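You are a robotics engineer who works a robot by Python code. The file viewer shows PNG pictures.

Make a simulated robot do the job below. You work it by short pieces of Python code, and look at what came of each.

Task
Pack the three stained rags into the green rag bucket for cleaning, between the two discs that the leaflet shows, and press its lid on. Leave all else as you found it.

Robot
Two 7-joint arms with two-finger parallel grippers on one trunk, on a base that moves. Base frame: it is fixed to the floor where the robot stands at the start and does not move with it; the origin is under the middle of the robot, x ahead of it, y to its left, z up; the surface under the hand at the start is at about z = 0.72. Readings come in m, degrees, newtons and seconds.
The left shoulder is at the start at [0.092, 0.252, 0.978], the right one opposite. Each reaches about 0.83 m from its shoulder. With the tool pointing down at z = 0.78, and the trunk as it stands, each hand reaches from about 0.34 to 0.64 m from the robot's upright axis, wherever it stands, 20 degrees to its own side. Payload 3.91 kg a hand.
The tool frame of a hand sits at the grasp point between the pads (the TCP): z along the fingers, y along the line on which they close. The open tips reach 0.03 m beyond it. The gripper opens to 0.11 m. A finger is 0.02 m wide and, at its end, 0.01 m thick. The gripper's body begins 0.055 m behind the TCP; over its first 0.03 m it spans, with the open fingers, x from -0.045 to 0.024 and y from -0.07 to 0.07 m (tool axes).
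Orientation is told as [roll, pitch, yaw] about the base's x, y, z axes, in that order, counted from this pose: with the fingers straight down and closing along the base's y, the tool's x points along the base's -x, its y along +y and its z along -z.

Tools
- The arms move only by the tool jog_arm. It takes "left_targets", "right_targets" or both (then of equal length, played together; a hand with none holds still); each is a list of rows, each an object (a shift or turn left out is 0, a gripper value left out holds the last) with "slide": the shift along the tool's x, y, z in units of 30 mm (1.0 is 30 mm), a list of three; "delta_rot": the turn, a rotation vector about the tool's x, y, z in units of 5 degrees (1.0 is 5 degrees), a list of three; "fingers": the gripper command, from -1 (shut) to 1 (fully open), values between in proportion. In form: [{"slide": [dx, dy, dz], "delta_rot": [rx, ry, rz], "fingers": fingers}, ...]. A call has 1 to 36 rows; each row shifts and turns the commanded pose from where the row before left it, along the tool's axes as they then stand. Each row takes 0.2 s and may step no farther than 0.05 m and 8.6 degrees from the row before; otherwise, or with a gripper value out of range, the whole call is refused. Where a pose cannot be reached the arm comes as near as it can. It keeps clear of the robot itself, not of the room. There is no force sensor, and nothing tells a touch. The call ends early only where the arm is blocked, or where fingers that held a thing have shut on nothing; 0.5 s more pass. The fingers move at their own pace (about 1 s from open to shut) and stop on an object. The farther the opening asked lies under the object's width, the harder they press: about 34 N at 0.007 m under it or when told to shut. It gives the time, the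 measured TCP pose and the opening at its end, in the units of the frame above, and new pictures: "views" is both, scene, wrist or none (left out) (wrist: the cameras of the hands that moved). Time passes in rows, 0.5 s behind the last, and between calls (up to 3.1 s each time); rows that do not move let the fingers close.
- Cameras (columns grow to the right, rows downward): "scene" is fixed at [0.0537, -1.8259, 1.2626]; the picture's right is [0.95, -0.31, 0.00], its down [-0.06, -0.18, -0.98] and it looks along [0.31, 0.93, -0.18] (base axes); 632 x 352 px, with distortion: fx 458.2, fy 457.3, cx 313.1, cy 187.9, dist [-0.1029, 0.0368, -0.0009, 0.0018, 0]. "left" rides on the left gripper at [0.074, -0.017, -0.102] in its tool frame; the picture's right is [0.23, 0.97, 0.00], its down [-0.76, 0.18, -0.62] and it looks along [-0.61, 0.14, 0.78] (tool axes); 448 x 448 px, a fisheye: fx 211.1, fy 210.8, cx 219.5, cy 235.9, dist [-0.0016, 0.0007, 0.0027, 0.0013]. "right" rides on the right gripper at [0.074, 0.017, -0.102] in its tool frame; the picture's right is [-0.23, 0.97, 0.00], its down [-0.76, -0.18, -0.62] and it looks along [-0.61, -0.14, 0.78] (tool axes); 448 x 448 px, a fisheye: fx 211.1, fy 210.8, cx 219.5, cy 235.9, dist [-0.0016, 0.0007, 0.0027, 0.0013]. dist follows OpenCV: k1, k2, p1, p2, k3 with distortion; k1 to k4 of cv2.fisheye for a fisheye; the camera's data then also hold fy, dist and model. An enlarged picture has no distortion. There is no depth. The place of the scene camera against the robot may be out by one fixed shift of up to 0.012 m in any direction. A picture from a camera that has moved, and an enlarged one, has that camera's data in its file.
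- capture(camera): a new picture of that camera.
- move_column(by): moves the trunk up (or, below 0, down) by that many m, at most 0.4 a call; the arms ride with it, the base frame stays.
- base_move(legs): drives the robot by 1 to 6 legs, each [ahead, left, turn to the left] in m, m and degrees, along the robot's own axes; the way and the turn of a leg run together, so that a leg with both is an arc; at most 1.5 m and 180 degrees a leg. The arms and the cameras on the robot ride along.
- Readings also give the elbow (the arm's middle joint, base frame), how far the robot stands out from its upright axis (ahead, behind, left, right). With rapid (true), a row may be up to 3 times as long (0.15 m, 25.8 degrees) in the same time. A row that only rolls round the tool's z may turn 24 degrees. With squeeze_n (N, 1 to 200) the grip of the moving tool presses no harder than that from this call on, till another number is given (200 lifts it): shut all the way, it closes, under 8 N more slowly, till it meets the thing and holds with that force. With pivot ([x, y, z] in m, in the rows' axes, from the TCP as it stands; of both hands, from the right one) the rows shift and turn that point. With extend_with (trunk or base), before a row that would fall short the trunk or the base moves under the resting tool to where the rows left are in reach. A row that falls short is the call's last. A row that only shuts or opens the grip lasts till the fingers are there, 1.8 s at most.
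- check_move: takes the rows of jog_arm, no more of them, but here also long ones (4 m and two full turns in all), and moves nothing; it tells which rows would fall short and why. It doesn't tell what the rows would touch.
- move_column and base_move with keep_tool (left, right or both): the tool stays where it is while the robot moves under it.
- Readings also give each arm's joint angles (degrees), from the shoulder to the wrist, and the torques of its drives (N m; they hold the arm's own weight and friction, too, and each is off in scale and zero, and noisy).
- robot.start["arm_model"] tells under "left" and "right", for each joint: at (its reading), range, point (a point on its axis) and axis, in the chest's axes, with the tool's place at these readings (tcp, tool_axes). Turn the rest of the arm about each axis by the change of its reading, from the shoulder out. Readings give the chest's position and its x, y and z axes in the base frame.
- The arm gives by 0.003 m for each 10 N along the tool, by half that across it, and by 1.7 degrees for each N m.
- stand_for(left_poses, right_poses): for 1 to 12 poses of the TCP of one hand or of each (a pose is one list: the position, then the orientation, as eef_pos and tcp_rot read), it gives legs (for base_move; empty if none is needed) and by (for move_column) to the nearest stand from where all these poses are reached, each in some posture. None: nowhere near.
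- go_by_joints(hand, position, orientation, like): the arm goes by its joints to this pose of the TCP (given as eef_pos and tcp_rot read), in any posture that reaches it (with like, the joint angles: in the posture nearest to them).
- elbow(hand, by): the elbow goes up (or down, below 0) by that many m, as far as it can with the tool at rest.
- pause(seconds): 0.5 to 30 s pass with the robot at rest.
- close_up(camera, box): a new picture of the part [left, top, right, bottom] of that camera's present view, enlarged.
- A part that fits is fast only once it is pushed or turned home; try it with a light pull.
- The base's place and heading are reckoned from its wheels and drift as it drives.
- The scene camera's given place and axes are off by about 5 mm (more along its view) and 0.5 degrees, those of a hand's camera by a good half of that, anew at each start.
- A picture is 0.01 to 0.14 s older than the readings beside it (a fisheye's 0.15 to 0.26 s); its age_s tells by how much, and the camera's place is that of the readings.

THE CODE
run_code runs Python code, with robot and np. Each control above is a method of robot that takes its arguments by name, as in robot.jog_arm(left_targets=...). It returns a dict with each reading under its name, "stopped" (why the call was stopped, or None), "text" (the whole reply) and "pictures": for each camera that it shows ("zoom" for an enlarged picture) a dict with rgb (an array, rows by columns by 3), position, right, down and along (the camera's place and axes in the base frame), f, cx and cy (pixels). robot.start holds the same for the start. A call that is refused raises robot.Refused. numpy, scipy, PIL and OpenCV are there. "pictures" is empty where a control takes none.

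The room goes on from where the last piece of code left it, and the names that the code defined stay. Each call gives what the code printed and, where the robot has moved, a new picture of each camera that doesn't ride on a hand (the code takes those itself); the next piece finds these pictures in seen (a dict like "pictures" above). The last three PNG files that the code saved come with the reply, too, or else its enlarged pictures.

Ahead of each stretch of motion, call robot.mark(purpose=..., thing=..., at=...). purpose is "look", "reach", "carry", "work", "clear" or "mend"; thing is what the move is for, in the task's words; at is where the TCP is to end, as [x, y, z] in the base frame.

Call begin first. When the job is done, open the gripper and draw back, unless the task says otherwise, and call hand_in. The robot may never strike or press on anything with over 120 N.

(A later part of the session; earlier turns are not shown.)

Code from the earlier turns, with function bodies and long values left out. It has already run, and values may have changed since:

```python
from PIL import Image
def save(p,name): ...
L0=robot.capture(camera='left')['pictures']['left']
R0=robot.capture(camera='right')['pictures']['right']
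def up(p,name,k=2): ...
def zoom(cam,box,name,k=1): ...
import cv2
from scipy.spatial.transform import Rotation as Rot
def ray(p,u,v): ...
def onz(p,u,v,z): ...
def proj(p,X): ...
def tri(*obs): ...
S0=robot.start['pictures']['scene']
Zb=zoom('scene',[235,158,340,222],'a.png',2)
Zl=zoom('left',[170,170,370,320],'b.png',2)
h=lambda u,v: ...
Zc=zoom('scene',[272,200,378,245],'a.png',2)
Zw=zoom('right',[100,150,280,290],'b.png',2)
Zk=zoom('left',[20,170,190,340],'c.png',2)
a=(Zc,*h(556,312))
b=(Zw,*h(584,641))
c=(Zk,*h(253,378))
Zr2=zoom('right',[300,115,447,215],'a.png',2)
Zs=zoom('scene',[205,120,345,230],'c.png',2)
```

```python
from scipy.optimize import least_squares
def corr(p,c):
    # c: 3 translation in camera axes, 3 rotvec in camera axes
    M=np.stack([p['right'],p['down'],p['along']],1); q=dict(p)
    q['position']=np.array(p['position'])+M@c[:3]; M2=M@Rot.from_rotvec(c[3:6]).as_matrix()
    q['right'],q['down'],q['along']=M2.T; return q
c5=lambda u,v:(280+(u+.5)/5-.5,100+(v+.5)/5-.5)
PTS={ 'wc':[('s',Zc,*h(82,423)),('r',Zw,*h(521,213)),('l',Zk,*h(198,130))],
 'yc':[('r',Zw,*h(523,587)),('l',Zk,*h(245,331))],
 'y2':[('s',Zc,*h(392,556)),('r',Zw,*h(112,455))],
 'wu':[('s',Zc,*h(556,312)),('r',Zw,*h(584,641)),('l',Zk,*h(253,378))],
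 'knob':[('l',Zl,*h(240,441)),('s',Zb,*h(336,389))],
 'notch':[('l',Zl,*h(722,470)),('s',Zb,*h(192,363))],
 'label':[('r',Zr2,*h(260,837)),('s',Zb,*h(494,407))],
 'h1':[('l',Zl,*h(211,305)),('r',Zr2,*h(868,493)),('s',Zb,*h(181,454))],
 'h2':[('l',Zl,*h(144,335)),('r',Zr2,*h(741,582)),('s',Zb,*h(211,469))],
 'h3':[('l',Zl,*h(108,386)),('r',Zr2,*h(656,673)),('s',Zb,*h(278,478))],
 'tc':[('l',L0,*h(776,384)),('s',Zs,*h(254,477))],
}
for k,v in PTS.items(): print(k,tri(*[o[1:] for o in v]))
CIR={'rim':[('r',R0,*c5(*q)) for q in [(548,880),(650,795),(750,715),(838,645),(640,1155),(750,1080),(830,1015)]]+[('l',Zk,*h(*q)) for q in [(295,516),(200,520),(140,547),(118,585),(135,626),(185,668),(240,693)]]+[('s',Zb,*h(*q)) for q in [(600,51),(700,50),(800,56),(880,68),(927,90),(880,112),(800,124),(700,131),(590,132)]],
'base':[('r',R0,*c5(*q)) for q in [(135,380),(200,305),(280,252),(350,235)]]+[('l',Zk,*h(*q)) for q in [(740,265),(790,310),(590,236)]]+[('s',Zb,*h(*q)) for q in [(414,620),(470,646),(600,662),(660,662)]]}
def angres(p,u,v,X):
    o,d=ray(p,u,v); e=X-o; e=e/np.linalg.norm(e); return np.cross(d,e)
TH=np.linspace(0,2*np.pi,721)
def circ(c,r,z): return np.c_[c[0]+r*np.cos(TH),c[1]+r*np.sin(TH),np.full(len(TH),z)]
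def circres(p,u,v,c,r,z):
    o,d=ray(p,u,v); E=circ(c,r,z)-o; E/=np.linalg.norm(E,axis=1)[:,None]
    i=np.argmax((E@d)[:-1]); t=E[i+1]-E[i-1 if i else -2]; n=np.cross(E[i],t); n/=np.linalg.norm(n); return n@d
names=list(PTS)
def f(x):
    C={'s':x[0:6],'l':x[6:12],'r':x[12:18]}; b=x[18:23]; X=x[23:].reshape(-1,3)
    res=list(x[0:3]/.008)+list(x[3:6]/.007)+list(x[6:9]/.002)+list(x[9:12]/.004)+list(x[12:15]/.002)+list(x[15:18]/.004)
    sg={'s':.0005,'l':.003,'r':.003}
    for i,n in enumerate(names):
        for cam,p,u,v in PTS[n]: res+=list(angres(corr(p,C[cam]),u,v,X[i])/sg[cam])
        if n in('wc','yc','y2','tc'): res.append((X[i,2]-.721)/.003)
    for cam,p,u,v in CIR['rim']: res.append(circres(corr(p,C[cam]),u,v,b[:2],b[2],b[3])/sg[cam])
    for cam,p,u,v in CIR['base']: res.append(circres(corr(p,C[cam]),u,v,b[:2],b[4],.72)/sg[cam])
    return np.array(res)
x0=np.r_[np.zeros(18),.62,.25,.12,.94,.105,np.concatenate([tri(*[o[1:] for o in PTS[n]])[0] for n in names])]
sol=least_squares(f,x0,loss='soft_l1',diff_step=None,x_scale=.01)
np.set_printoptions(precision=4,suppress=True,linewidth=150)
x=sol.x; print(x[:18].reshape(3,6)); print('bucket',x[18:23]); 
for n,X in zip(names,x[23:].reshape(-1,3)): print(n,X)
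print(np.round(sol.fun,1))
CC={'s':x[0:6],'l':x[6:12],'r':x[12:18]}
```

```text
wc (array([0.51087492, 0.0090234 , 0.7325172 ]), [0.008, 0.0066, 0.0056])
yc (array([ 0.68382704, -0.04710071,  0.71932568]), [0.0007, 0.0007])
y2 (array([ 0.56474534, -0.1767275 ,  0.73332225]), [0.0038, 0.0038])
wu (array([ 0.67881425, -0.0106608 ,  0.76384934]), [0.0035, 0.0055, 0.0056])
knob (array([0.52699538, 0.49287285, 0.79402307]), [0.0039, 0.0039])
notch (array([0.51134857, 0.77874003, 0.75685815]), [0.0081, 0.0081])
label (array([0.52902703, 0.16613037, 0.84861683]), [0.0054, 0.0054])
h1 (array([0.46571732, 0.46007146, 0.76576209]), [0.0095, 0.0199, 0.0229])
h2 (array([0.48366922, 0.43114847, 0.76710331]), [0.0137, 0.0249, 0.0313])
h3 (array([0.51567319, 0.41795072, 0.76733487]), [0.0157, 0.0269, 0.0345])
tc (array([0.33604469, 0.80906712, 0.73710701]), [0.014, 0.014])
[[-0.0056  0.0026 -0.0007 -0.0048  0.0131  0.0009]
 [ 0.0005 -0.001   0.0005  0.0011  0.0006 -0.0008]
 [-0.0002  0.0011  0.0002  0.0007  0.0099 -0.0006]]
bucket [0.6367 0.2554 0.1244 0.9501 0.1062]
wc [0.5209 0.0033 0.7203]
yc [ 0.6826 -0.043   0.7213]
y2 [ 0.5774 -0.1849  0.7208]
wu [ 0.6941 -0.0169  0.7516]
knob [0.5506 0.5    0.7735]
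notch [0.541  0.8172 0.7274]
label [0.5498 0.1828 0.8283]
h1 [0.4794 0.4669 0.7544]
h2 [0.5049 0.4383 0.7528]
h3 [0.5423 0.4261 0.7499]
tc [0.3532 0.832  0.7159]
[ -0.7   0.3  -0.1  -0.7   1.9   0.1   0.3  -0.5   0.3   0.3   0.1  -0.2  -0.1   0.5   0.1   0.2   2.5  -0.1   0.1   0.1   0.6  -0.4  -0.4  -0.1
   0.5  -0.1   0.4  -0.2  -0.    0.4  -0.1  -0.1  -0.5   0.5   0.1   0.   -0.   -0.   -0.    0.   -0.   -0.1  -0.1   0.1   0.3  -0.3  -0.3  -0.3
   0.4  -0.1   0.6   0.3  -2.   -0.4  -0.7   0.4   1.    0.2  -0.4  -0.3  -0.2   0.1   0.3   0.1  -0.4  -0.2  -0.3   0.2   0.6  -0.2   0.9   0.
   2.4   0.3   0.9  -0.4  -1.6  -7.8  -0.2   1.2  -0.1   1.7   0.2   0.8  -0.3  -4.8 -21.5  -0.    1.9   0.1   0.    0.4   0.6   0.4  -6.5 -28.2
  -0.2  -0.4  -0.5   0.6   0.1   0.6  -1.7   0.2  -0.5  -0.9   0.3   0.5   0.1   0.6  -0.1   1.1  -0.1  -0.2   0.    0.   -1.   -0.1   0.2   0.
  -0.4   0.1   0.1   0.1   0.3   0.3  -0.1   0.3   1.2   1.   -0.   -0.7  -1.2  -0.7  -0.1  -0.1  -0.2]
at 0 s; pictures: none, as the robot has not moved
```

```python
for n in ('h1','h2','h3'):
    X=tri(*[(corr(o[1],CC[o[0]]),)+o[2:] for o in PTS[n] if o[0]!='r']); print(n,X, proj(Zr2,X[0])*2)
    PTS[n]=[o for o in PTS[n] if o[0]!='r']
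sol=least_squares(f,sol.x,loss='soft_l1',x_scale=.01)
x=sol.x; print(x[:18].reshape(3,6)); print('bucket',x[18:23]); 
for n,X in zip(names,x[23:].reshape(-1,3)): print(n,X)
print(np.round(sol.fun,1))
CC={'s':x[0:6],'l':x[6:12],'r':x[12:18]}
def fitc(pts):
    pts=np.array(pts);A=np.c_[2*pts[:,:2],np.ones(len(pts))]; s=np.linalg.lstsq(A,(pts[:,:2]**2).sum(1),rcond=None)[0]
    r=np.sqrt(s[2]+s[0]**2+s[1]**2); return s[:2],r,np.std(np.linalg.norm(pts[:,:2]-s[:2],axis=1))
Zbc=corr(Zb,CC['s']);Zlc=corr(Zl,CC['l']);Zcc=corr(Zc,CC['s']);Zsc=corr(Zs,CC['s']);S0c=corr(S0,CC['s'])
for z in (.74,.745,.75): print('wood',z,fitc([onz(Zlc,*h(u,v),z) for u,v in [(62,400),(240,261),(418,400),(240,535),(110,305),(375,305),(120,497),(360,492)]]))
print('red',fitc([onz(Zlc,*h(u,v),.732) for u,v in [(402,570),(455,482),(610,429),(749,510),(700,590),(412,607)]]))
print('lid',fitc([onz(Zbc,*h(u,v),.72) for u,v in [(1066,425),(900,474),(1000,460)]]+[onz(Zlc,*h(u,v),.72) for u,v in [(190,577),(280,562),(400,602)]]))
print('blue',[onz(Zcc,*h(u,v),.72) for u,v in [(788,400),(1055,415),(1160,385),(950,405)]])
print('leaflet',[onz(Zcc,*h(u,v),.72) for u,v in [(935,220),(1260,342)]])
print('wall corner',onz(Zsc,*h(876,415),.72), onz(Zsc,*h(1140,492),.72))
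print('yellow',[onz(Zcc,*h(u,v),.74) for u,v in [(400,480),(600,440),(800,440),(970,420)]])
```

```text
h1 (array([0.4736, 0.4665, 0.7572]), [0.0045, 0.0045]) [[936.1835 457.4211]]
h2 (array([0.4881, 0.438 , 0.7595]), [0.0116, 0.0116]) [[825.2093 524.1469]]
h3 (array([0.5194, 0.4258, 0.7586]), [0.0151, 0.0151]) [[729.0813 617.0679]]
[[ 0.0018  0.0043  0.     -0.0043  0.01    0.0066]
 [ 0.0007 -0.0016 -0.0001  0.0012 -0.0008 -0.0015]
 [-0.0001  0.0009  0.0008 -0.0026  0.0014  0.0028]]
bucket [0.6374 0.2539 0.1246 0.9496 0.1064]
wc [0.521  0.0012 0.7206]
yc [ 0.6838 -0.0468  0.7205]
y2 [ 0.5769 -0.1884  0.7209]
wu [ 0.694  -0.02    0.7515]
knob [0.55   0.4993 0.7744]
notch [0.5391 0.8139 0.7296]
label [0.5502 0.1796 0.8291]
h1 [0.4721 0.4659 0.757 ]
h2 [0.4803 0.4373 0.7551]
h3 [0.5086 0.425  0.7512]
tc [0.3517 0.8273 0.7191]
[ 0.2  0.5  0.  -0.6  1.4  0.9  0.4 -0.8 -0.   0.3 -0.2 -0.4 -0.   0.5  0.4 -0.7  0.3  0.7  0.   0.1  0.4 -0.2 -0.1 -0.1  0.2 -0.3  0.5 -0.1  0.1
  0.3 -0.1 -0.4 -0.5  0.3 -0.2 -0.   0.   0.1 -0.  -0.1  0.1 -0.   0.1 -0.1 -0.1 -0.   0.2 -0.1  0.1  0.   0.1  0.3 -2.6 -0.5 -0.8  0.4  1.1  0.3
 -0.6 -0.5 -0.3  0.1  0.5  0.  -0.2 -0.1 -0.1  0.1  0.3 -0.3  4.8  0.6  0.5 -0.6 -2.3 -0.5 17.8  1.1  0.6 -0.5 -1.9 -0.4 23.6  0.6  0.6 -0.4 -1.3
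 -0.1 -0.3 -0.4  0.3  0.1  0.5 -0.6  0.3 -0.4 -0.8  0.3  0.1 -0.5 -0.3 -0.2  1.  -0.1  0.1  0.3  0.3 -0.7  0.4  0.5 -0.  -0.6 -0.   0.3  0.2  0.1
 -0.1  0.4  0.2  0.5 -0.2  0.7  0.1 -0.8 -0.5 -0.4 -0.3 -0.3]
wood 0.74 (array([0.5564, 0.5029]), np.float64(0.10040010934829449), np.float64(0.0012300357567808895))
wood 0.745 (array([0.5525, 0.5016]), np.float64(0.09890487886011223), np.float64(0.0012117171814622668))
wood 0.75 (array([0.5485, 0.5003]), np.float64(0.09740964837192798), np.float64(0.0011933986061436906))
red (array([0.6293, 0.7589]), np.float64(0.11408712412910194), np.float64(0.0009208573862605222))
lid (array([0.8263, 0.5963]), np.float64(0.1307001189404658), np.float64(0.002077516963695539))
blue [array([ 0.771 , -0.0542,  0.72  ]), array([ 0.8538, -0.1049,  0.72  ]), array([ 0.9066, -0.0814,  0.72  ]), array([ 0.8236, -0.0801,  0.72  ])]
leaflet [array([0.9296, 0.1783, 0.72  ]), array([ 0.9682, -0.0396,  0.72  ])]
wall corner [0.9881 0.9182 0.72  ] [1.0875 0.4819 0.72  ]
yellow [array([ 0.5868, -0.1672,  0.74  ]), array([ 0.6655, -0.1449,  0.74  ]), array([ 0.7296, -0.1679,  0.74  ]), array([ 0.794 , -0.1647,  0.74  ])]
at 0 s; pictures: none, as the robot has not moved
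```

```python
B=np.array([.6374,.2539])
LP=[[.55,.5,.78,0,0,0],[B[0],B[1],1.04,0,0,0],[B[0],B[1],.785,0,0,0],[.629,.759,.765,0,0,60],[.826,.596,.775,0,0,0]]
RP=[[.63,.02,.75,0,0,0],[.68,-.15,.75,0,0,0],[.84,-.07,.75,0,0,0],[B[0],B[1],1.18,0,0,20],[B[0],B[1],.87,0,0,20]]
print(robot.stand_for(left_poses=LP,right_poses=RP)['text'])
print(robot.stand_for(left_poses=LP)['text'])
print(robot.stand_for(right_poses=RP)['text'])
print(robot.stand_for(left_poses=LP[:3])['text'])
z=zoom('scene',[40,70,340,352],'a.png',2)
z=zoom('scene',[195,115,300,180],'b.png',2)
Zh=z
```

```text
legs: [[0.375, 0.15, 0.0]]
by: 0.2
legs: [[0.3, 0.075, 0.0]]
by: 0.1
legs: [[0.225, 0.15, 0.0], [0.0, 0.0, 15.0]]
by: 0.1
legs: [[0.075, 0.0, 0.0]]
by: 0.1
at 0 s; pictures: scene, a.png, b.png
```

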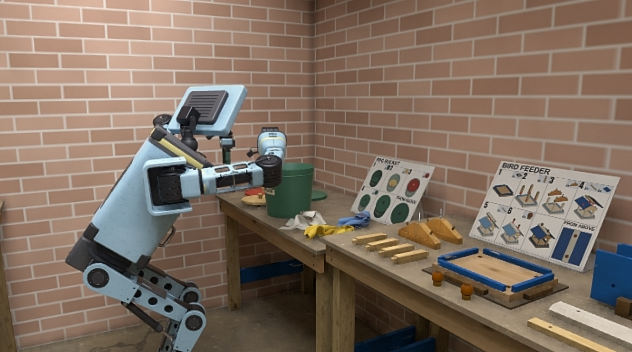

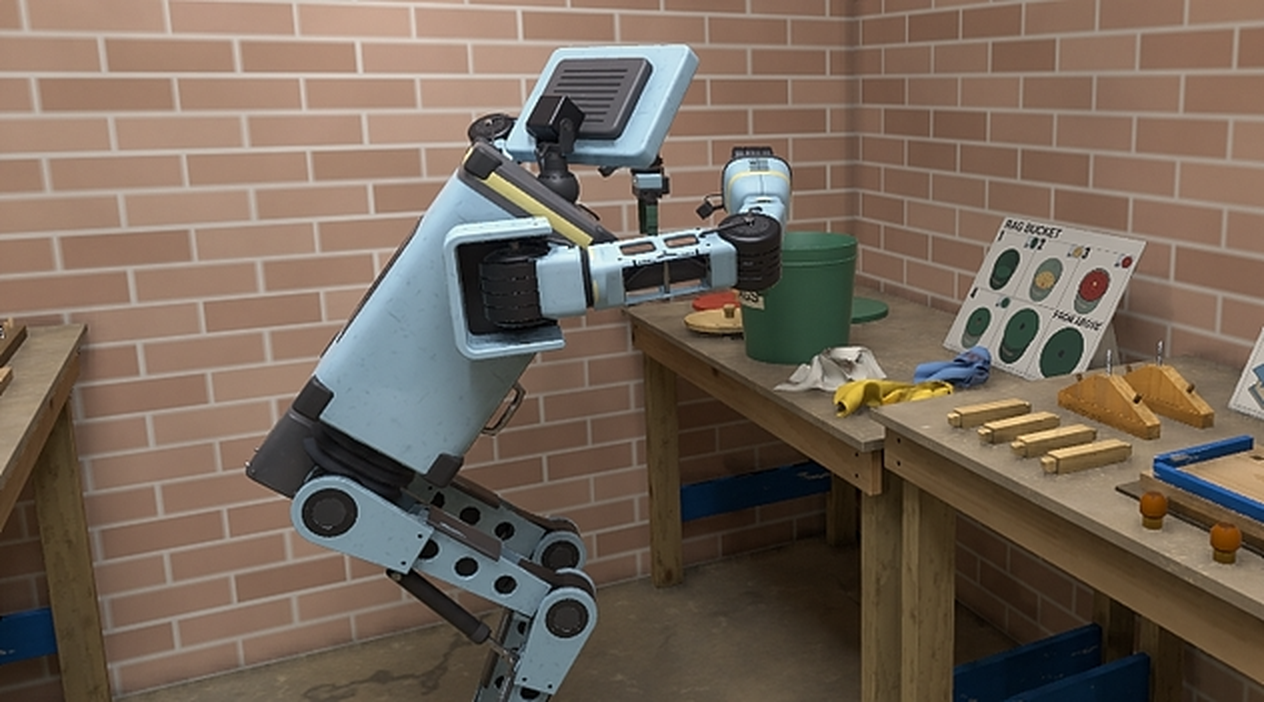

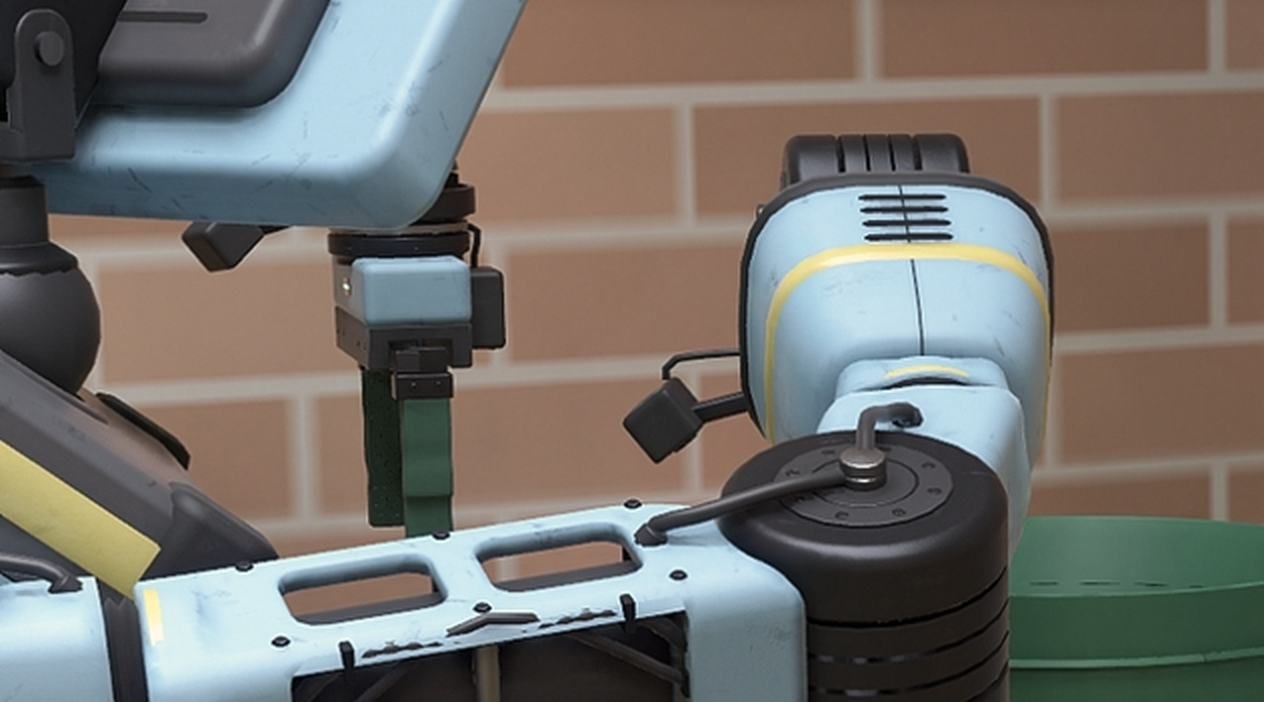

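```python
L0c=corr(L0,CC['l']);R0c=corr(R0,CC['r']);Zr2c=corr(Zr2,CC['r'])
print('wall',[onz(L0c,*h(u,v),0) for u,v in [(619,40),(612,120),(603,200),(596,270)]])
print('wall',[onz(Zr2c,*h(u,v),0) for u,v in [(519,2),(485,200),(449,415)]])
print('wall s',[onz(S0c,u,v,0) for u,v in [(20,346),(100,331),(215,309)]])
def oncone(p,u,v,off=0.,far=True):
    o,d=ray(p,u,v); t=np.linspace(0.02,3,30000); X=o+t[:,None]*d
    g=np.linalg.norm(X[:,:2]-B,axis=1)-(0.1064+(X[:,2]-.72)*0.0182/0.23-off)
    i=np.where(np.diff(np.sign(g))!=0)[0]; i=[k for k in i if .7<X[k,2]<1.0]
    if not i: return None
    X=X[i[-1] if far else i[0]]
    return X,np.degrees(np.arctan2(X[1]-B[1],X[0]-B[0]))
for q in [(750,755),(725,800),(785,795),(745,840),(800,835),(785,855),(740,985)]: print(q,oncone(R0c,*c5(*q),.003),oncone(R0c,*c5(*q),.012))
print('thing at rim',oncone(Zbc,*h(872,110),.008), 'dash',oncone(Zbc,*h(650,119),.003))
AM=robot.start['arm_model']
def chest(r): return np.array(r['chest position']),np.array(r['chest axes']).T
def fk(side,q,ch):
    m=AM[side]; R=np.eye(3); t=np.zeros(3); P=[]
    for i in range(7):
        p=np.array(m['point'][i]); a=np.array(m['axis'][i]); a=a/np.linalg.norm(a)
        P.append(R@p+t)
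        Ri=Rot.from_rotvec(a*np.radians(q[i]-m['at'][i])).as_matrix()
        t=t+R@(p-Ri@p); R=R@Ri
    c,C=ch
    return c+C@(R@np.array(m['tcp'])+t), C@R@np.array(m['tool_axes']).T, np.array([c+C@p for p in P])
print(fk('left',robot.start['left_joint angles'],chest(robot.start)))
print(fk('right',robot.start['right_joint angles'],chest(robot.start)))
```

```text
wall [array([-0.2444,  0.7215,  0.    ]), array([-0.0191,  0.7628,  0.    ]), array([0.1946, 0.8043, 0.    ]), array([0.3792, 0.8495, 0.    ])]
wall [array([0.0734, 0.7814, 0.    ]), array([0.2013, 0.8057, 0.    ]), array([0.394 , 0.8435, 0.    ])]
wall s [array([-0.7472,  0.6772,  0.    ]), array([-0.3461,  0.7349,  0.    ]), array([0.3141, 0.8267, 0.    ])]
(750, 755) (array([0.6656, 0.3651, 0.8633]), np.float64(75.780611985192)) (array([0.6597, 0.3576, 0.8673]), np.float64(77.84803143915124))
(725, 800) (array([0.6833, 0.3592, 0.8658]), np.float64(66.45930703409958)) (array([0.6774, 0.3523, 0.8695]), np.float64(67.8868473461041))
(785, 795) (array([0.6658, 0.3667, 0.8835]), np.float64(75.8714559032448)) (array([0.6599, 0.3591, 0.887 ]), np.float64(77.92418038750453))
(745, 840) (array([0.6869, 0.359 , 0.882 ]), np.float64(64.7883540823227)) (array([0.6809, 0.3521, 0.8853]), np.float64(66.08854102572062))
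(800, 835) (array([0.6711, 0.3664, 0.8971]), np.float64(73.30195281228765)) (array([0.6652, 0.3589, 0.9002]), np.float64(75.16219087932815))
(785, 855) (array([0.6796, 0.3634, 0.8974]), np.float64(68.92857952111565)) (array([0.6737, 0.3563, 0.9005]), np.float64(70.48209291647214))
(740, 985) (array([0.7148, 0.3445, 0.9199]), np.float64(49.47444700402059)) (array([0.7086, 0.3383, 0.9222]), np.float64(49.84119950486914))
thing at rim (array([0.7504, 0.2757, 0.9317]), np.float64(10.896015379013468)) dash (array([0.6733, 0.3674, 0.9189]), np.float64(72.4712328770582))
(array([0.3667, 0.4301, 0.9749]), array([[-1.    , -0.0017,  0.0009],
       [-0.0017,  1.    , -0.0001],
       [-0.0009, -0.0002, -1.    ]]), array([[0.0925, 0.1817, 0.9778],
       [0.0925, 0.2517, 0.9778],
       [0.0806, 0.3399, 1.023 ],
       [0.0814, 0.5452, 1.1372],
       [0.18  , 0.5238, 1.157 ],
       [0.3665, 0.43  , 1.1649],
       [0.3666, 0.4301, 1.1099]]))
(array([0.4972, 0.0386, 0.9259]), array([[-1.    , -0.0004,  0.0001],
       [-0.0003,  1.    ,  0.001 ],
       [-0.0001,  0.001 , -1.    ]]), array([[ 0.0925, -0.1823,  0.9778],
       [ 0.0925, -0.2523,  0.9778],
       [ 0.192 , -0.2577,  0.9842],
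       [ 0.425 , -0.2421,  1.0092],
       [ 0.4682, -0.1555,  1.0438],
       [ 0.4971,  0.0384,  1.1159],
       [ 0.4972,  0.0385,  1.0608]]))
at 0 s; pictures: none, as the robot has not moved
```

```python
robot.mark(purpose='reach',thing='wooden disc',at=[.55,.5,.78])
r=robot.move_column(by=0.2); print(r['text'])
L1=robot.capture(camera='left')['pictures']['left']; R1=robot.capture(camera='right')['pictures']['right']
up(L1,'l.png'); up(R1,'r.png')
```

```text
time: 3.1
left_eef_pos: [0.3673, 0.4303, 1.1735]
left_tcp_rot: [0.1, 0.2, 0.1]
left_finger_gap: 0.1101
left_joint angles: [23.2, 118.3, 13.9, 112.2, 121.4, -91.6, 26.1]
left_joint torques: [11.96, 11.48, 9.97, -4.74, 0.13, -0.11, 0.12]
left_elbow: [0.0806, 0.5388, 1.3404]
right_eef_pos: [0.4975, 0.0402, 1.1243]
right_tcp_rot: [0.0, 0.0, 0.0]
right_finger_gap: 0.1102
right_joint angles: [120.3, 1.9, -75.8, 73.3, -86.5, 106.0, -107.1]
right_joint torques: [13.44, 0.6, 7.6, -0.3, 0.14, -0.03, -0.25]
right_elbow: [0.3815, -0.2332, 1.2274]
trunk travel left (down, up): [-0.436, 0.078]
robot x, y, heading: [-0.0014, 0.0005, -0.0]
stands out: [0.545, 0.28, 0.621, 0.314]
chest position: [0.0349, 0.0006, 1.1849]
chest axes: [[0.9228, -0.0001, -0.3852], [0.0, 1.0, -0.0001], [0.3852, 0.0001, 0.9228]]
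at 3 s; pictures: scene, l.png, r.png
```

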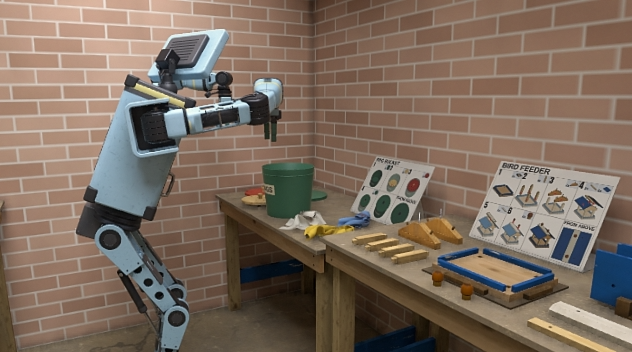

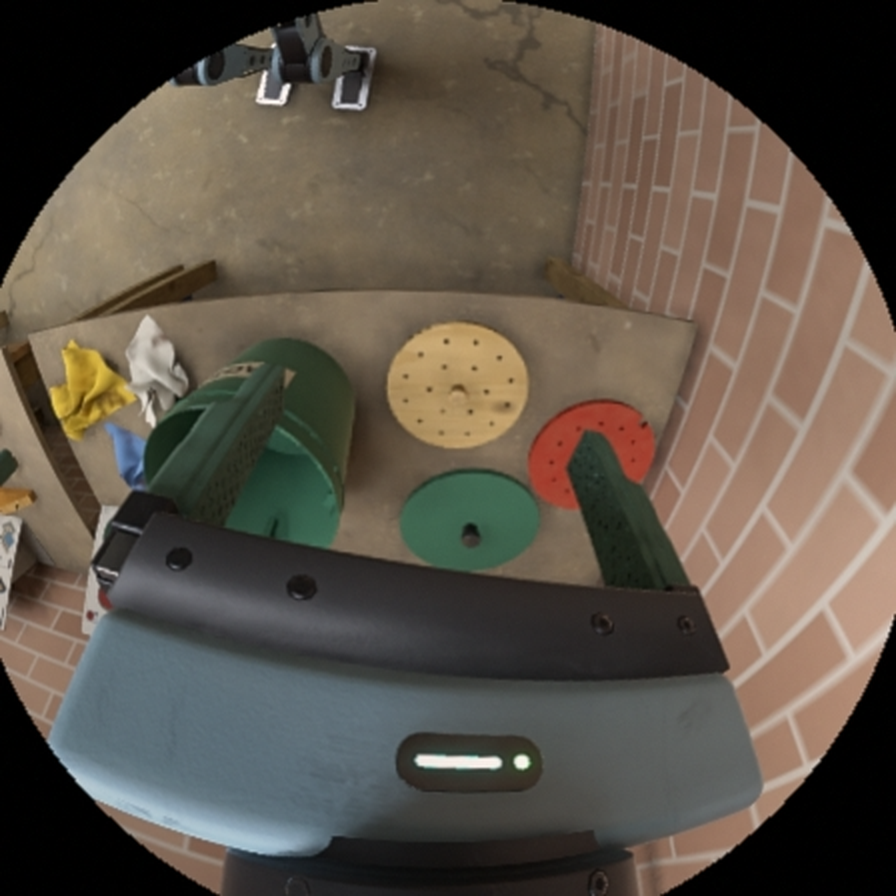

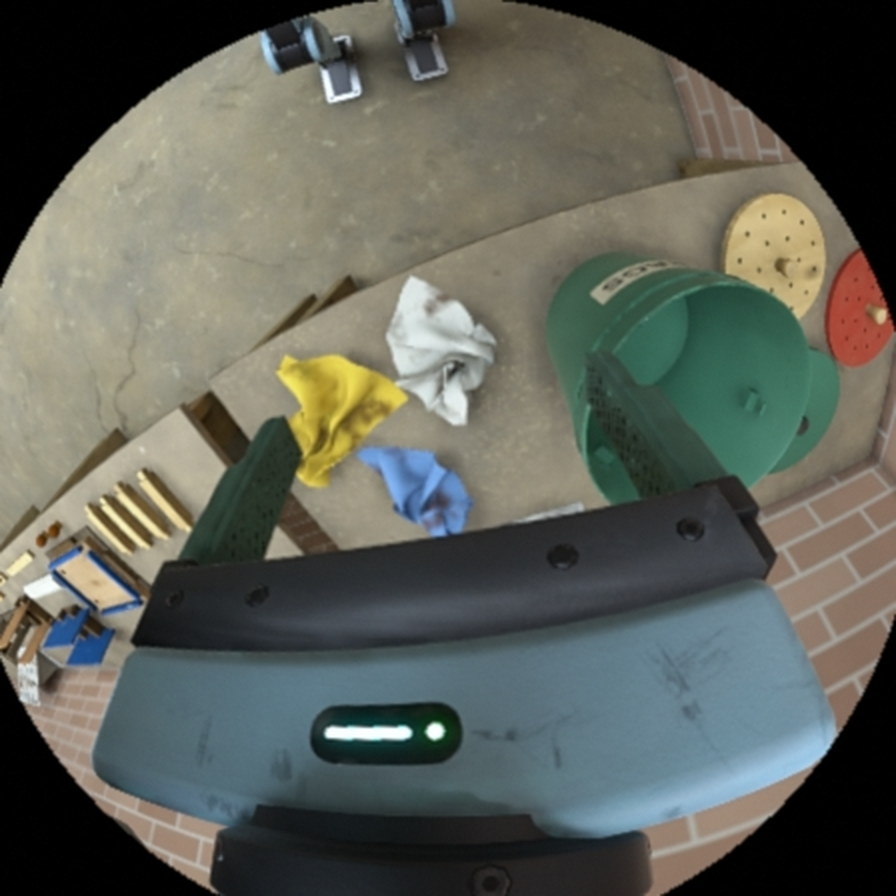

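```python
ST=r
Z1l=zoom('left',[188,150,335,295],'a.png',2)
Z1r=zoom('right',[128,130,258,275],'b.png',2)
Z1s=zoom('scene',[235,158,340,222],'c.png',2)
```

```text
at 3 s; pictures: a.png, b.png, c.png
```

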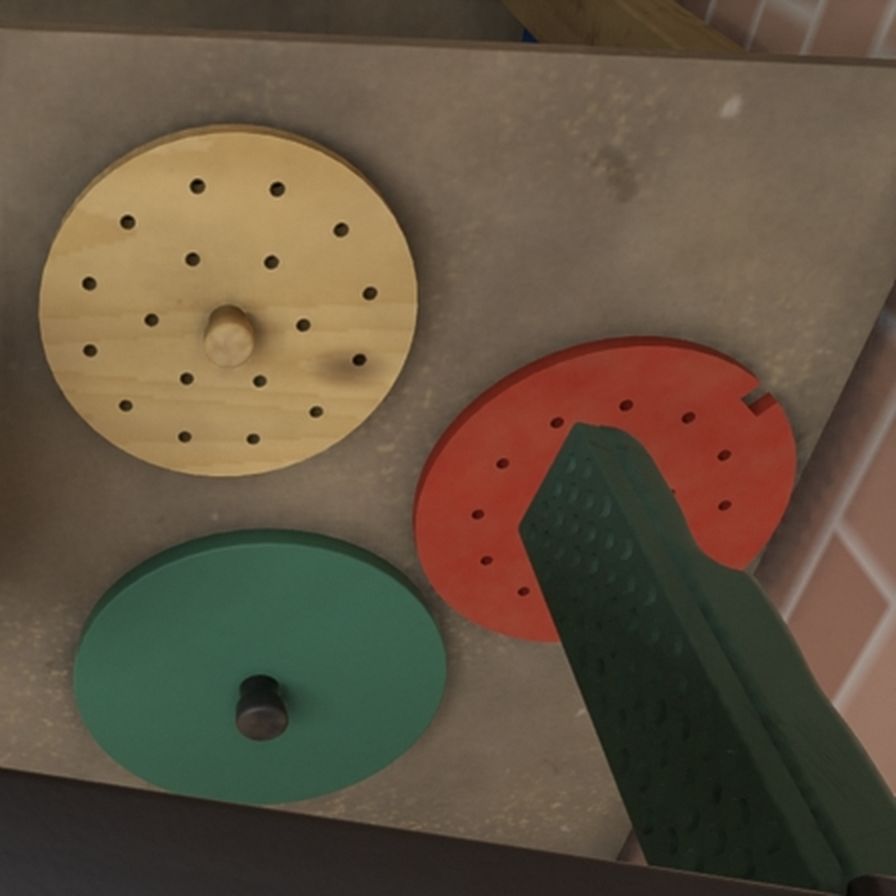

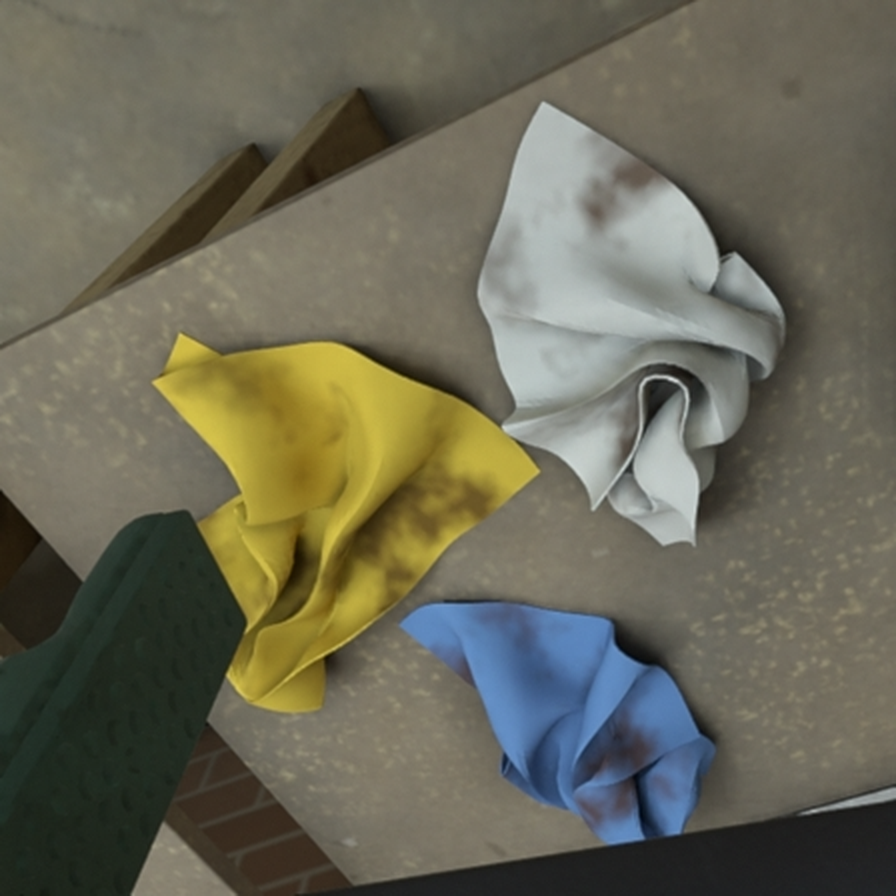

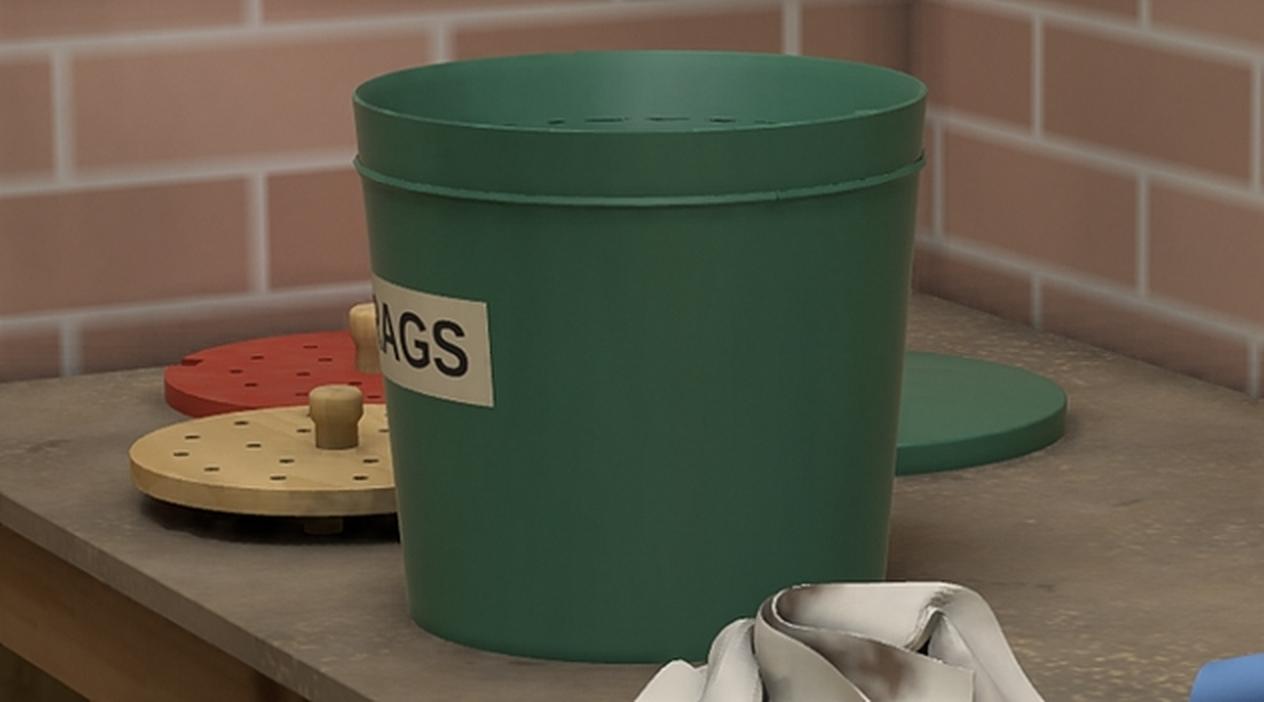

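```python
RB=np.diag([-1.,1,-1])
def Rm(rpy): return Rot.from_euler('xyz',rpy,degrees=True).as_matrix()@RB
def rpy(R): return Rot.from_matrix(R@RB.T).as_euler('xyz',degrees=True)
def ik(side,pos,ori,ch,q0,wz=0.,ez=None):
    rg=np.array(AM[side]['range'],float); Rt=Rm(ori); q0=np.clip(np.array(q0,float),rg[:,0]+3.1,rg[:,1]-3.1)
    def f(q):
        p,R,P=fk(side,q,ch)
        return np.r_[(p-pos)*1000,np.degrees(Rot.from_matrix(R@Rt.T).as_rotvec())*5,(q-q0)*.01,(0 if ez is None else (P[3,2]-ez)*30)]
    s=least_squares(f,q0,bounds=(rg[:,0]+3,rg[:,1]-3),max_nfev=80)
    p,R,P=fk(side,s.x,ch); return s.x,np.linalg.norm(s.fun[:6]),P
c,C=chest(ST); ch=(c+np.array([.27,.14,0]),C)
def sim(side,poses,q,ch):
    for P_ in poses:
        q,e,P=ik(side,np.array(P_[:3]),P_[3:6],ch,q)
        fa=P[4]-P[5]; inc=np.degrees(np.arcsin(fa[2]/np.linalg.norm(fa))); az=np.degrees(np.arctan2(fa[1],fa[0]))
        print(np.round(P_,3),'err %.1f'%e,np.round(q),'elb',np.round(P[3],3),'incl %.0f az %.0f'%(inc,az),'wall %.3f'%((.767+.195*P[3,0]-P[3,1])*.98))
    return q
sim('left',[[.55,.5,.9,0,0,-50],[.55,.5,.78,0,0,-50],[.55,.5,1.04,0,0,-50],[*B,1.04,0,0,-50],[*B,.785,0,0,-50],[*B,1.04,0,0,-50],[.58,.6,1.0,0,0,20],[.629,.759,.9,0,0,60],[.629,.759,.765,0,0,60],[.629,.6,1.02,0,0,0],[*B,1.02,0,0,-78],[*B,.93,0,0,-78],[.75,.5,1.0,0,0,-30],[.826,.596,.775,0,0,0],[*B,1.0,0,0,0]],ST['left_joint angles'],ch)
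sim('right',[[.62,.0,1.1,0,0,0],[.63,.02,.75,0,0,0],[.63,.02,1.13,0,0,0],[*B,1.15,0,0,40],[*B,.87,0,0,40],[.68,-.15,.75,0,0,0],[.84,-.07,.75,0,0,0]],ST['right_joint angles'],ch)
```

```text
[  0.55   0.5    0.9    0.     0.   -50.  ] err 4.9 [ -4. 101.   1. 141.  76. -66.   7.] elb [0.38  0.719 1.221] incl 24 az 123 wall 0.120
[  0.55   0.5    0.78   0.     0.   -50.  ] err 0.0 [ 12.  69. -23. 130.  51. -80.  -4.] elb [0.326 0.699 1.044] incl 10 az 134 wall 0.129
[  0.55   0.5    1.04   0.     0.   -50.  ] err 12.6 [  38.   77.    4.  141.   98. -112.    4.] elb [0.371 0.717 1.115] incl -22 az 126 wall 0.119
[  0.637   0.254   1.04    0.      0.    -50.   ] err 0.0 [  98.   31.  -64.  125.   90. -112.   42.] elb [0.617 0.54  1.115] incl -22 az 88 wall 0.341
[  0.637   0.254   0.785   0.      0.    -50.   ] err 0.0 [ 77.  34. -86. 114.  56. -87.  30.] elb [0.562 0.552 1.006] incl 3 az 100 wall 0.318
[  0.637   0.254   1.04    0.      0.    -50.   ] err 0.0 [ 102.   32.  -68.  125.   92. -108.   42.] elb [0.617 0.546 1.134] incl -18 az 88 wall 0.334
[ 0.58  0.6   1.    0.    0.   20.  ] err 0.0 [101. 100. -77. 129.  92. -90.  50.] elb [0.298 0.726 1.189] incl 0 az 150 wall 0.098
[ 0.629  0.759  0.9    0.     0.    60.   ] err 0.0 [ 93.  93. -86.  93.  90. -74.  60.] elb [0.334 0.727 1.175] incl 16 az -180 wall 0.103
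[ 0.629  0.759  0.765  0.     0.    60.   ] err 0.0 [ 80.  83. -94.  81.  92. -54.  58.] elb [0.383 0.719 1.137] incl 36 az -178 wall 0.120
[0.629 0.6   1.02  0.    0.    0.   ] err 0.0 [101.  91. -73. 120.  93. -95.  30.] elb [0.349 0.726 1.181] incl -5 az 150 wall 0.107
[  0.637   0.254   1.02    0.      0.    -78.   ] err 0.0 [108.  35. -79. 126.  92. -99.  13.] elb [0.613 0.557 1.159] incl -9 az 89 wall 0.323
[  0.637   0.254   0.93    0.      0.    -78.   ] err 0.0 [ 99.  35. -87. 125.  78. -93.  11.] elb [0.605 0.561 1.111] incl -3 az 91 wall 0.318
[  0.75   0.5    1.     0.     0.   -30.  ] err 0.0 [105.  63. -78. 104.  88. -96.  11.] elb [0.499 0.677 1.161] incl -6 az 139 wall 0.184
[0.826 0.596 0.775 0.    0.    0.   ] err 0.0 [ 86.  49. -83.  61.  81. -70.  12.] elb [0.539 0.626 1.074] incl 20 az 168 wall 0.241
[0.637 0.254 1.    0.    0.    0.   ] err 0.0 [108.  35. -83. 126.  90. -96.  91.] elb [0.612 0.56  1.158] incl -6 az 89 wall 0.320
[0.62 0.   1.1  0.   0.   0.  ] err 0.0 [116.  38. -71. 128. -75. 105. -88.] elb [ 0.601 -0.296  1.203] incl -15 az -88 wall 1.156
[0.63 0.02 0.75 0.   0.   0.  ] err 0.0 [  83.   34. -100.  112. -123.   76.  -95.] elb [ 0.577 -0.271  1.029] incl 14 az -95 wall 1.127
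[0.63 0.02 1.13 0.   0.   0.  ] err 0.0 [122.  34. -73. 122. -71. 105. -89.] elb [ 0.609 -0.275  1.233] incl -15 az -89 wall 1.138
[ 0.637  0.254  1.15   0.     0.    40.   ] err 0.0 [ 126.   -7.  -75.   86.  -77.  104. -124.] elb [ 0.64  -0.044  1.261] incl -14 az -84 wall 0.918
[ 0.637  0.254  0.87   0.     0.    40.   ] err 0.0 [ 102.   -5. -100.   90. -101.   82. -123.] elb [ 0.645 -0.051  1.11 ] incl 8 az -83 wall 0.924
[ 0.68 -0.15  0.75  0.    0.    0.  ] err 0.0 [  93.   55. -108.  107. -113.   62. -120.] elb [ 0.524 -0.366  1.096] incl 28 az -120 wall 1.210
[ 0.84 -0.07  0.75  0.    0.    0.  ] err 0.0 [  93.   27. -100.   66.  -99.   66. -138.] elb [ 0.614 -0.236  1.068] incl 24 az -138 wall 1.100
at 3 s; pictures: none, as the robot has not moved
```

```python
def sim(side,poses,q,ch,ez=None):
    for P_ in poses:
        q,e,P=ik(side,np.array(P_[:3]),P_[3:6],ch,q,ez=(P_[6] if len(P_)>6 else ez))
        fa=P[4]-P[5]; inc=np.degrees(np.arcsin(fa[2]/np.linalg.norm(fa))); az=np.degrees(np.arctan2(fa[1],fa[0]))
        print(np.round(P_,3),'err %.1f'%e,np.round(q),'elb',np.round(P[3],3),'incl %.0f az %.0f'%(inc,az),'wall %.3f'%((.767+.195*P[3,0]-P[3,1])*.98))
    return q
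ch=(c+np.array([.24,.13,0]),C)
sim('left',[[.55,.5,.9,0,0,-50],[.55,.5,.78,0,0,-50],[.55,.5,1.04,0,0,-50],[*B,1.04,0,0,-50],[*B,.785,0,0,-50],[*B,1.04,0,0,-50],[.58,.6,1.0,0,0,20],[.629,.759,.9,0,0,60],[.629,.759,.765,0,0,60],[.629,.6,1.02,0,0,0],[*B,1.02,0,0,-78],[*B,.93,0,0,-78],[.75,.5,1.0,0,0,-30],[.826,.596,.775,0,0,0],[*B,1.0,0,0,0]],ST['left_joint angles'],ch,1.27)
sim('right',[[.62,.0,1.1,0,0,0],[.63,.02,.75,0,0,0],[.63,.02,1.13,0,0,0],[*B,1.15,0,0,40],[*B,.87,0,0,40],[.68,-.15,.75,0,0,0],[.84,-.07,.75,0,0,0]],ST['right_joint angles'],ch,1.25)
```

```text
[  0.55   0.5    0.9    0.     0.   -50.  ] err 0.0 [ -9. 112.   3. 136.  81. -55.   6.] elb [0.386 0.69  1.269] incl 35 az 124 wall 0.149
[  0.55   0.5    0.78   0.     0.   -50.  ] err 0.0 [-41. 138.   1. 125.  52. -23.  42.] elb [0.53  0.603 1.26 ] incl 67 az 88 wall 0.262
[  0.55   0.5    1.04   0.     0.   -50.  ] err 0.0 [ 24. 106.   2. 138. 104. -81.  -3.] elb [0.32  0.702 1.271] incl 9 az 133 wall 0.125
[  0.637   0.254   1.04    0.      0.    -50.   ] err 0.1 [-51. 144.  81. 120. 102. -84.  33.] elb [0.569 0.554 1.254] incl 6 az 97 wall 0.317
[  0.637   0.254   0.785   0.      0.    -50.   ] err 56.5 [-63. 144.  51. 118.  74. -51.  36.] elb [0.577 0.559 1.18 ] incl 34 az 95 wall 0.314
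[  0.637   0.254   1.04    0.      0.    -50.   ] err 0.1 [-51. 144.  81. 120. 102. -84.  33.] elb [0.57  0.554 1.254] incl 6 az 97 wall 0.317
[ 0.58  0.6   1.    0.    0.   20.  ] err 0.0 [-63.  85.  88. 123.  91. -92.  48.] elb [0.295 0.717 1.176] incl -2 az 152 wall 0.106
[ 0.629  0.759  0.9    0.     0.    60.   ] err 0.0 [ -9. 112.  -8.  85. 118. -53.  51.] elb [0.384 0.692 1.265] incl 37 az -171 wall 0.147
[ 0.629  0.759  0.765  0.     0.    60.   ] err 0.1 [-50. 127.  -5.  73. 161. -29.  24.] elb [0.492 0.649 1.209] incl 61 az -144 wall 0.210
[0.629 0.6   1.02  0.    0.    0.   ] err 0.0 [ 11. 108.   5. 114. 103. -77.  25.] elb [0.343 0.699 1.272] incl 13 az 155 wall 0.132
[  0.637   0.254   1.02    0.      0.    -78.   ] err 0.2 [-53. 144.  80. 121.  99. -83.   5.] elb [0.573 0.554 1.242] incl 7 az 97 wall 0.318
[  0.637   0.254   0.93    0.      0.    -78.   ] err 4.9 [-63. 144.  75. 121.  86. -77.   7.] elb [0.579 0.555 1.191] incl 13 az 95 wall 0.319
[  0.75   0.5    1.     0.     0.   -30.  ] err 0.0 [-37. 126.  49.  96. 106. -74.   4.] elb [0.486 0.64  1.268] incl 16 az 146 wall 0.217
[0.826 0.596 0.775 0.    0.    0.   ] err 17.9 [-63. 144.  27.  56. 137. -45.  -1.] elb [0.572 0.567 1.171] incl 44 az -178 wall 0.305
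[0.637 0.254 1.    0.    0.    0.   ] err 0.3 [-56. 144.  80. 121.  96. -82.  84.] elb [0.575 0.554 1.228] incl 8 az 96 wall 0.318
[0.62 0.   1.1  0.   0.   0.  ] err 0.0 [127.  38. -85. 121. -73.  96. -95.] elb [ 0.566 -0.301  1.249] incl -6 az -95 wall 1.155
[0.63 0.02 0.75 0.   0.   0.  ] err 0.1 [ 119.   11. -144.  106. -101.   38.  -83.] elb [ 0.624 -0.165  1.187] incl 52 az -83 wall 1.033
[0.63 0.02 1.13 0.   0.   0.  ] err 0.0 [126.  33. -79. 116. -71. 101. -94.] elb [ 0.579 -0.277  1.253] incl -11 az -94 wall 1.134
[ 0.637  0.254  1.15   0.     0.    40.   ] err 0.0 [ 124.   -9.  -74.   78.  -81.  106. -130.] elb [ 0.609 -0.04   1.251] incl -16 az -90 wall 0.907
[ 0.637  0.254  0.87   0.     0.    40.   ] err 0.0 [ 129.  -19. -129.   82.  -62.   50. -134.] elb [0.592 0.011 1.245] incl 40 az -94 wall 0.854
[ 0.68 -0.15  0.75  0.    0.    0.  ] err 0.0 [ 118.   38. -144.  101.  -96.   39. -116.] elb [ 0.569 -0.31   1.179] incl 50 az -116 wall 1.165
[ 0.84 -0.07  0.75  0.    0.    0.  ] err 0.1 [ 110.   11. -144.   54.  -53.   47. -151.] elb [ 0.622 -0.165  1.137] incl 43 az -151 wall 1.032
at 3 s; pictures: none, as the robot has not moved
```

```python
for st in ([.24,.13,0],[.25,.10,0]):
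  ch=(c+np.array(st),C)
  sim('left',[[.55,.5,.9,0,0,-45],[.55,.5,.78,0,0,-45],[.55,.5,1.04,0,0,-45],[*B,1.04,0,0,-45],[*B,.9,0,0,-45],[*B,.785,0,0,-45],[*B,1.04,0,0,-45],[.58,.6,1.0,0,0,20],[.629,.759,.9,0,0,60],[.629,.759,.765,0,0,60],[.629,.6,1.02,0,0,0],[*B,1.02,0,0,-78],[*B,.93,0,0,-78],[.75,.5,1.0,0,0,-30],[.826,.596,.775,0,0,0],[*B,1.0,0,0,0]],[120,50,-120,130,90,-50,10],ch,1.27)
print(robot.go_by_joints.__doc__)
```

```text
[  0.55   0.5    0.9    0.     0.   -45.  ] err 0.1 [ 146.   85. -144.  136.   77.  -74.    7.] elb [0.346 0.712 1.183] incl 16 az 128 wall 0.120
[  0.55   0.5    0.78   0.     0.   -45.  ] err 0.0 [ 121.   72. -144.  125.   62.  -52.   17.] elb [0.417 0.693 1.171] incl 38 az 118 wall 0.152
[  0.55   0.5    1.04   0.     0.   -45.  ] err 0.1 [ 167.   88. -133.  138.   99.  -96.    5.] elb [0.331 0.714 1.194] incl -6 az 130 wall 0.115
[  0.637   0.254   1.04    0.      0.    -45.   ] err 0.0 [ 133.   35. -103.  120.  104.  -81.   37.] elb [0.566 0.551 1.271] incl 9 az 98 wall 0.319
[  0.637   0.254   0.9     0.      0.    -45.   ] err 0.0 [ 133.   25. -130.  119.   93.  -54.   41.] elb [0.592 0.502 1.269] incl 36 az 94 wall 0.373
[  0.637   0.254   0.785   0.      0.    -45.   ] err 0.0 [ 124.   13. -144.  109.   83.  -38.   49.] elb [0.619 0.442 1.219] incl 52 az 86 wall 0.436
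[  0.637   0.254   1.04    0.      0.    -45.   ] err 0.0 [ 133.   35. -103.  120.  104.  -81.   37.] elb [0.566 0.551 1.272] incl 9 az 98 wall 0.319
[ 0.58  0.6   1.    0.    0.   20.  ] err 0.0 [ 37. 106. -23. 123. 100. -75.  46.] elb [0.299 0.705 1.265] incl 15 az 154 wall 0.118
[ 0.629  0.759  0.9    0.     0.    60.   ] err 0.1 [ 149.   87. -144.   85.   93.  -73.   57.] elb [0.337 0.714 1.179] incl 17 az -177 wall 0.116
[ 0.629  0.759  0.765  0.     0.    60.   ] err 0.0 [ 118.   73. -144.   73.  111.  -45.   51.] elb [0.412 0.695 1.165] incl 45 az -171 wall 0.149
[0.629 0.6   1.02  0.    0.    0.   ] err 0.1 [ 167.   85. -142.  114.   95.  -91.   27.] elb [0.342 0.712 1.204] incl -1 az 153 wall 0.119
[  0.637   0.254   1.02    0.      0.    -78.   ] err 0.0 [ 133.   35. -107.  121.  102.  -77.    4.] elb [0.568 0.548 1.271] incl 13 az 98 wall 0.323
[  0.637   0.254   0.93    0.      0.    -78.   ] err 0.0 [ 133.   28. -124.  120.   95.  -60.    7.] elb [0.584 0.519 1.269] incl 29 az 95 wall 0.355
[  0.75   0.5    1.     0.     0.   -30.  ] err 0.0 [ 144.   54. -131.   96.  106.  -73.    3.] elb [0.486 0.639 1.27 ] incl 17 az 147 wall 0.218
[0.826 0.596 0.775 0.    0.    0.   ] err 0.2 [ 110.   35. -144.   47.  134.  -51.   -3.] elb [0.574 0.56  1.14 ] incl 39 az -177 wall 0.313
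[0.637 0.254 1.    0.    0.    0.   ] err 0.0 [ 134.   34. -111.  121.  101.  -74.   83.] elb [0.57  0.544 1.272] incl 16 az 97 wall 0.328
[  0.55   0.5    0.9    0.     0.   -45.  ] err 0.0 [  5. 109. -13. 135.  81. -56.   4.] elb [0.362 0.669 1.267] incl 34 az 131 wall 0.165
[  0.55   0.5    0.78   0.     0.   -45.  ] err 0.0 [ 122.   79. -144.  124.   62.  -53.    9.] elb [0.389 0.675 1.166] incl 37 az 126 wall 0.164
[  0.55   0.5    1.04   0.     0.   -45.  ] err 0.0 [ 45. 106. -18. 137. 104. -82.  -5.] elb [0.298 0.675 1.266] incl 8 az 140 wall 0.148
[  0.637   0.254   1.04    0.      0.    -45.   ] err 0.0 [-44. 139.  74. 124. 104. -80.  35.] elb [0.556 0.548 1.275] incl 10 az 100 wall 0.321
[  0.637   0.254   0.9     0.      0.    -45.   ] err 0.1 [-55. 144.  59. 123.  86. -65.  40.] elb [0.584 0.527 1.223] incl 25 az 95 wall 0.346
[  0.637   0.254   0.785   0.      0.    -45.   ] err 33.8 [-63. 144.  49. 118.  72. -51.  42.] elb [0.586 0.53  1.179] incl 36 az 94 wall 0.344
[  0.637   0.254   1.04    0.      0.    -45.   ] err 0.0 [-45. 139.  75. 124. 104. -81.  35.] elb [0.557 0.549 1.271] incl 9 az 100 wall 0.320
[ 0.58  0.6   1.    0.    0.   20.  ] err 0.0 [-63.  82.  89. 120.  91. -93.  42.] elb [0.284 0.686 1.175] incl -3 az 158 wall 0.133
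[ 0.629  0.759  0.9    0.     0.    60.   ] err 0.0 [-10. 112. -11.  80. 123. -52.  43.] elb [0.393 0.662 1.264] incl 38 az -163 wall 0.178
[ 0.629  0.759  0.765  0.     0.    60.   ] err 0.1 [-52. 124.  -3.  67. 161. -33.  20.] elb [0.488 0.63  1.198] incl 57 az -140 wall 0.227
[0.629 0.6   1.02  0.    0.    0.   ] err 0.0 [ 21. 107.  -6. 112. 104. -77.  19.] elb [0.335 0.671 1.273] incl 13 az 161 wall 0.158
[  0.637   0.254   1.02    0.      0.    -78.   ] err 0.0 [-45. 140.  71. 125. 102. -77.   2.] elb [0.559 0.546 1.274] incl 13 az 100 wall 0.324
[  0.637   0.254   0.93    0.      0.    -78.   ] err 0.0 [-49. 144.  58. 124.  91. -65.   6.] elb [0.578 0.528 1.25 ] incl 25 az 96 wall 0.345
[  0.75   0.5    1.     0.     0.   -30.  ] err 0.0 [-33. 122.  45.  97. 106. -74.  -0.] elb [0.478 0.622 1.269] incl 16 az 150 wall 0.233
[0.826 0.596 0.775 0.    0.    0.   ] err 14.5 [-63. 144.  21.  54. 145. -44.  -9.] elb [0.58  0.539 1.17 ] incl 44 az -171 wall 0.334
[0.637 0.254 1.    0.    0.    0.   ] err 0.0 [-45. 141.  67. 125. 100. -73.  81.] elb [0.562 0.542 1.272] incl 17 az 99 wall 0.328
None
at 3 s; pictures: none, as the robot has not moved
```

```python
robot.mark(purpose='reach',thing='wooden disc',at=[.55,.5,.78])
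r=robot.base_move(legs=[[.25,.125,0]]); ST=r; print(r['text'])
L2=robot.capture(camera='left')['pictures']['left']; R2=robot.capture(camera='right')['pictures']['right']
up(L2,'l.png'); up(R2,'r.png')
```

```text
time: 5.7
left_eef_pos: [0.6167, 0.5571, 1.1743]
left_tcp_rot: [0.2, 0.0, 0.3]
left_finger_gap: 0.1101
left_joint angles: [23.3, 118.4, 13.9, 112.3, 121.5, -91.6, 26.2]
left_joint torques: [11.37, 11.47, 9.75, -4.58, 0.1, -0.06, 0.08]
left_elbow: [0.3287, 0.6663, 1.339]
right_eef_pos: [0.7475, 0.1659, 1.1272]
right_tcp_rot: [0.0, -0.1, 0.1]
right_finger_gap: 0.1102
right_joint angles: [120.4, 1.9, -75.8, 73.4, -86.5, 106.1, -107.0]
right_joint torques: [13.93, 1.61, 7.54, -0.41, 0.02, -0.15, -0.29]
right_elbow: [0.6339, -0.1048, 1.2291]
trunk travel left (down, up): [-0.436, 0.078]
robot x, y, heading: [0.2513, 0.1252, 0.1]
stands out: [0.543, 0.28, 0.62, 0.314]
chest position: [0.2851, 0.127, 1.1834]
chest axes: [[0.9232, 0.0018, -0.3843], [-0.0018, 1.0, 0.0002], [0.3843, 0.0005, 0.9232]]
at 6 s; pictures: scene, l.png, r.png
```

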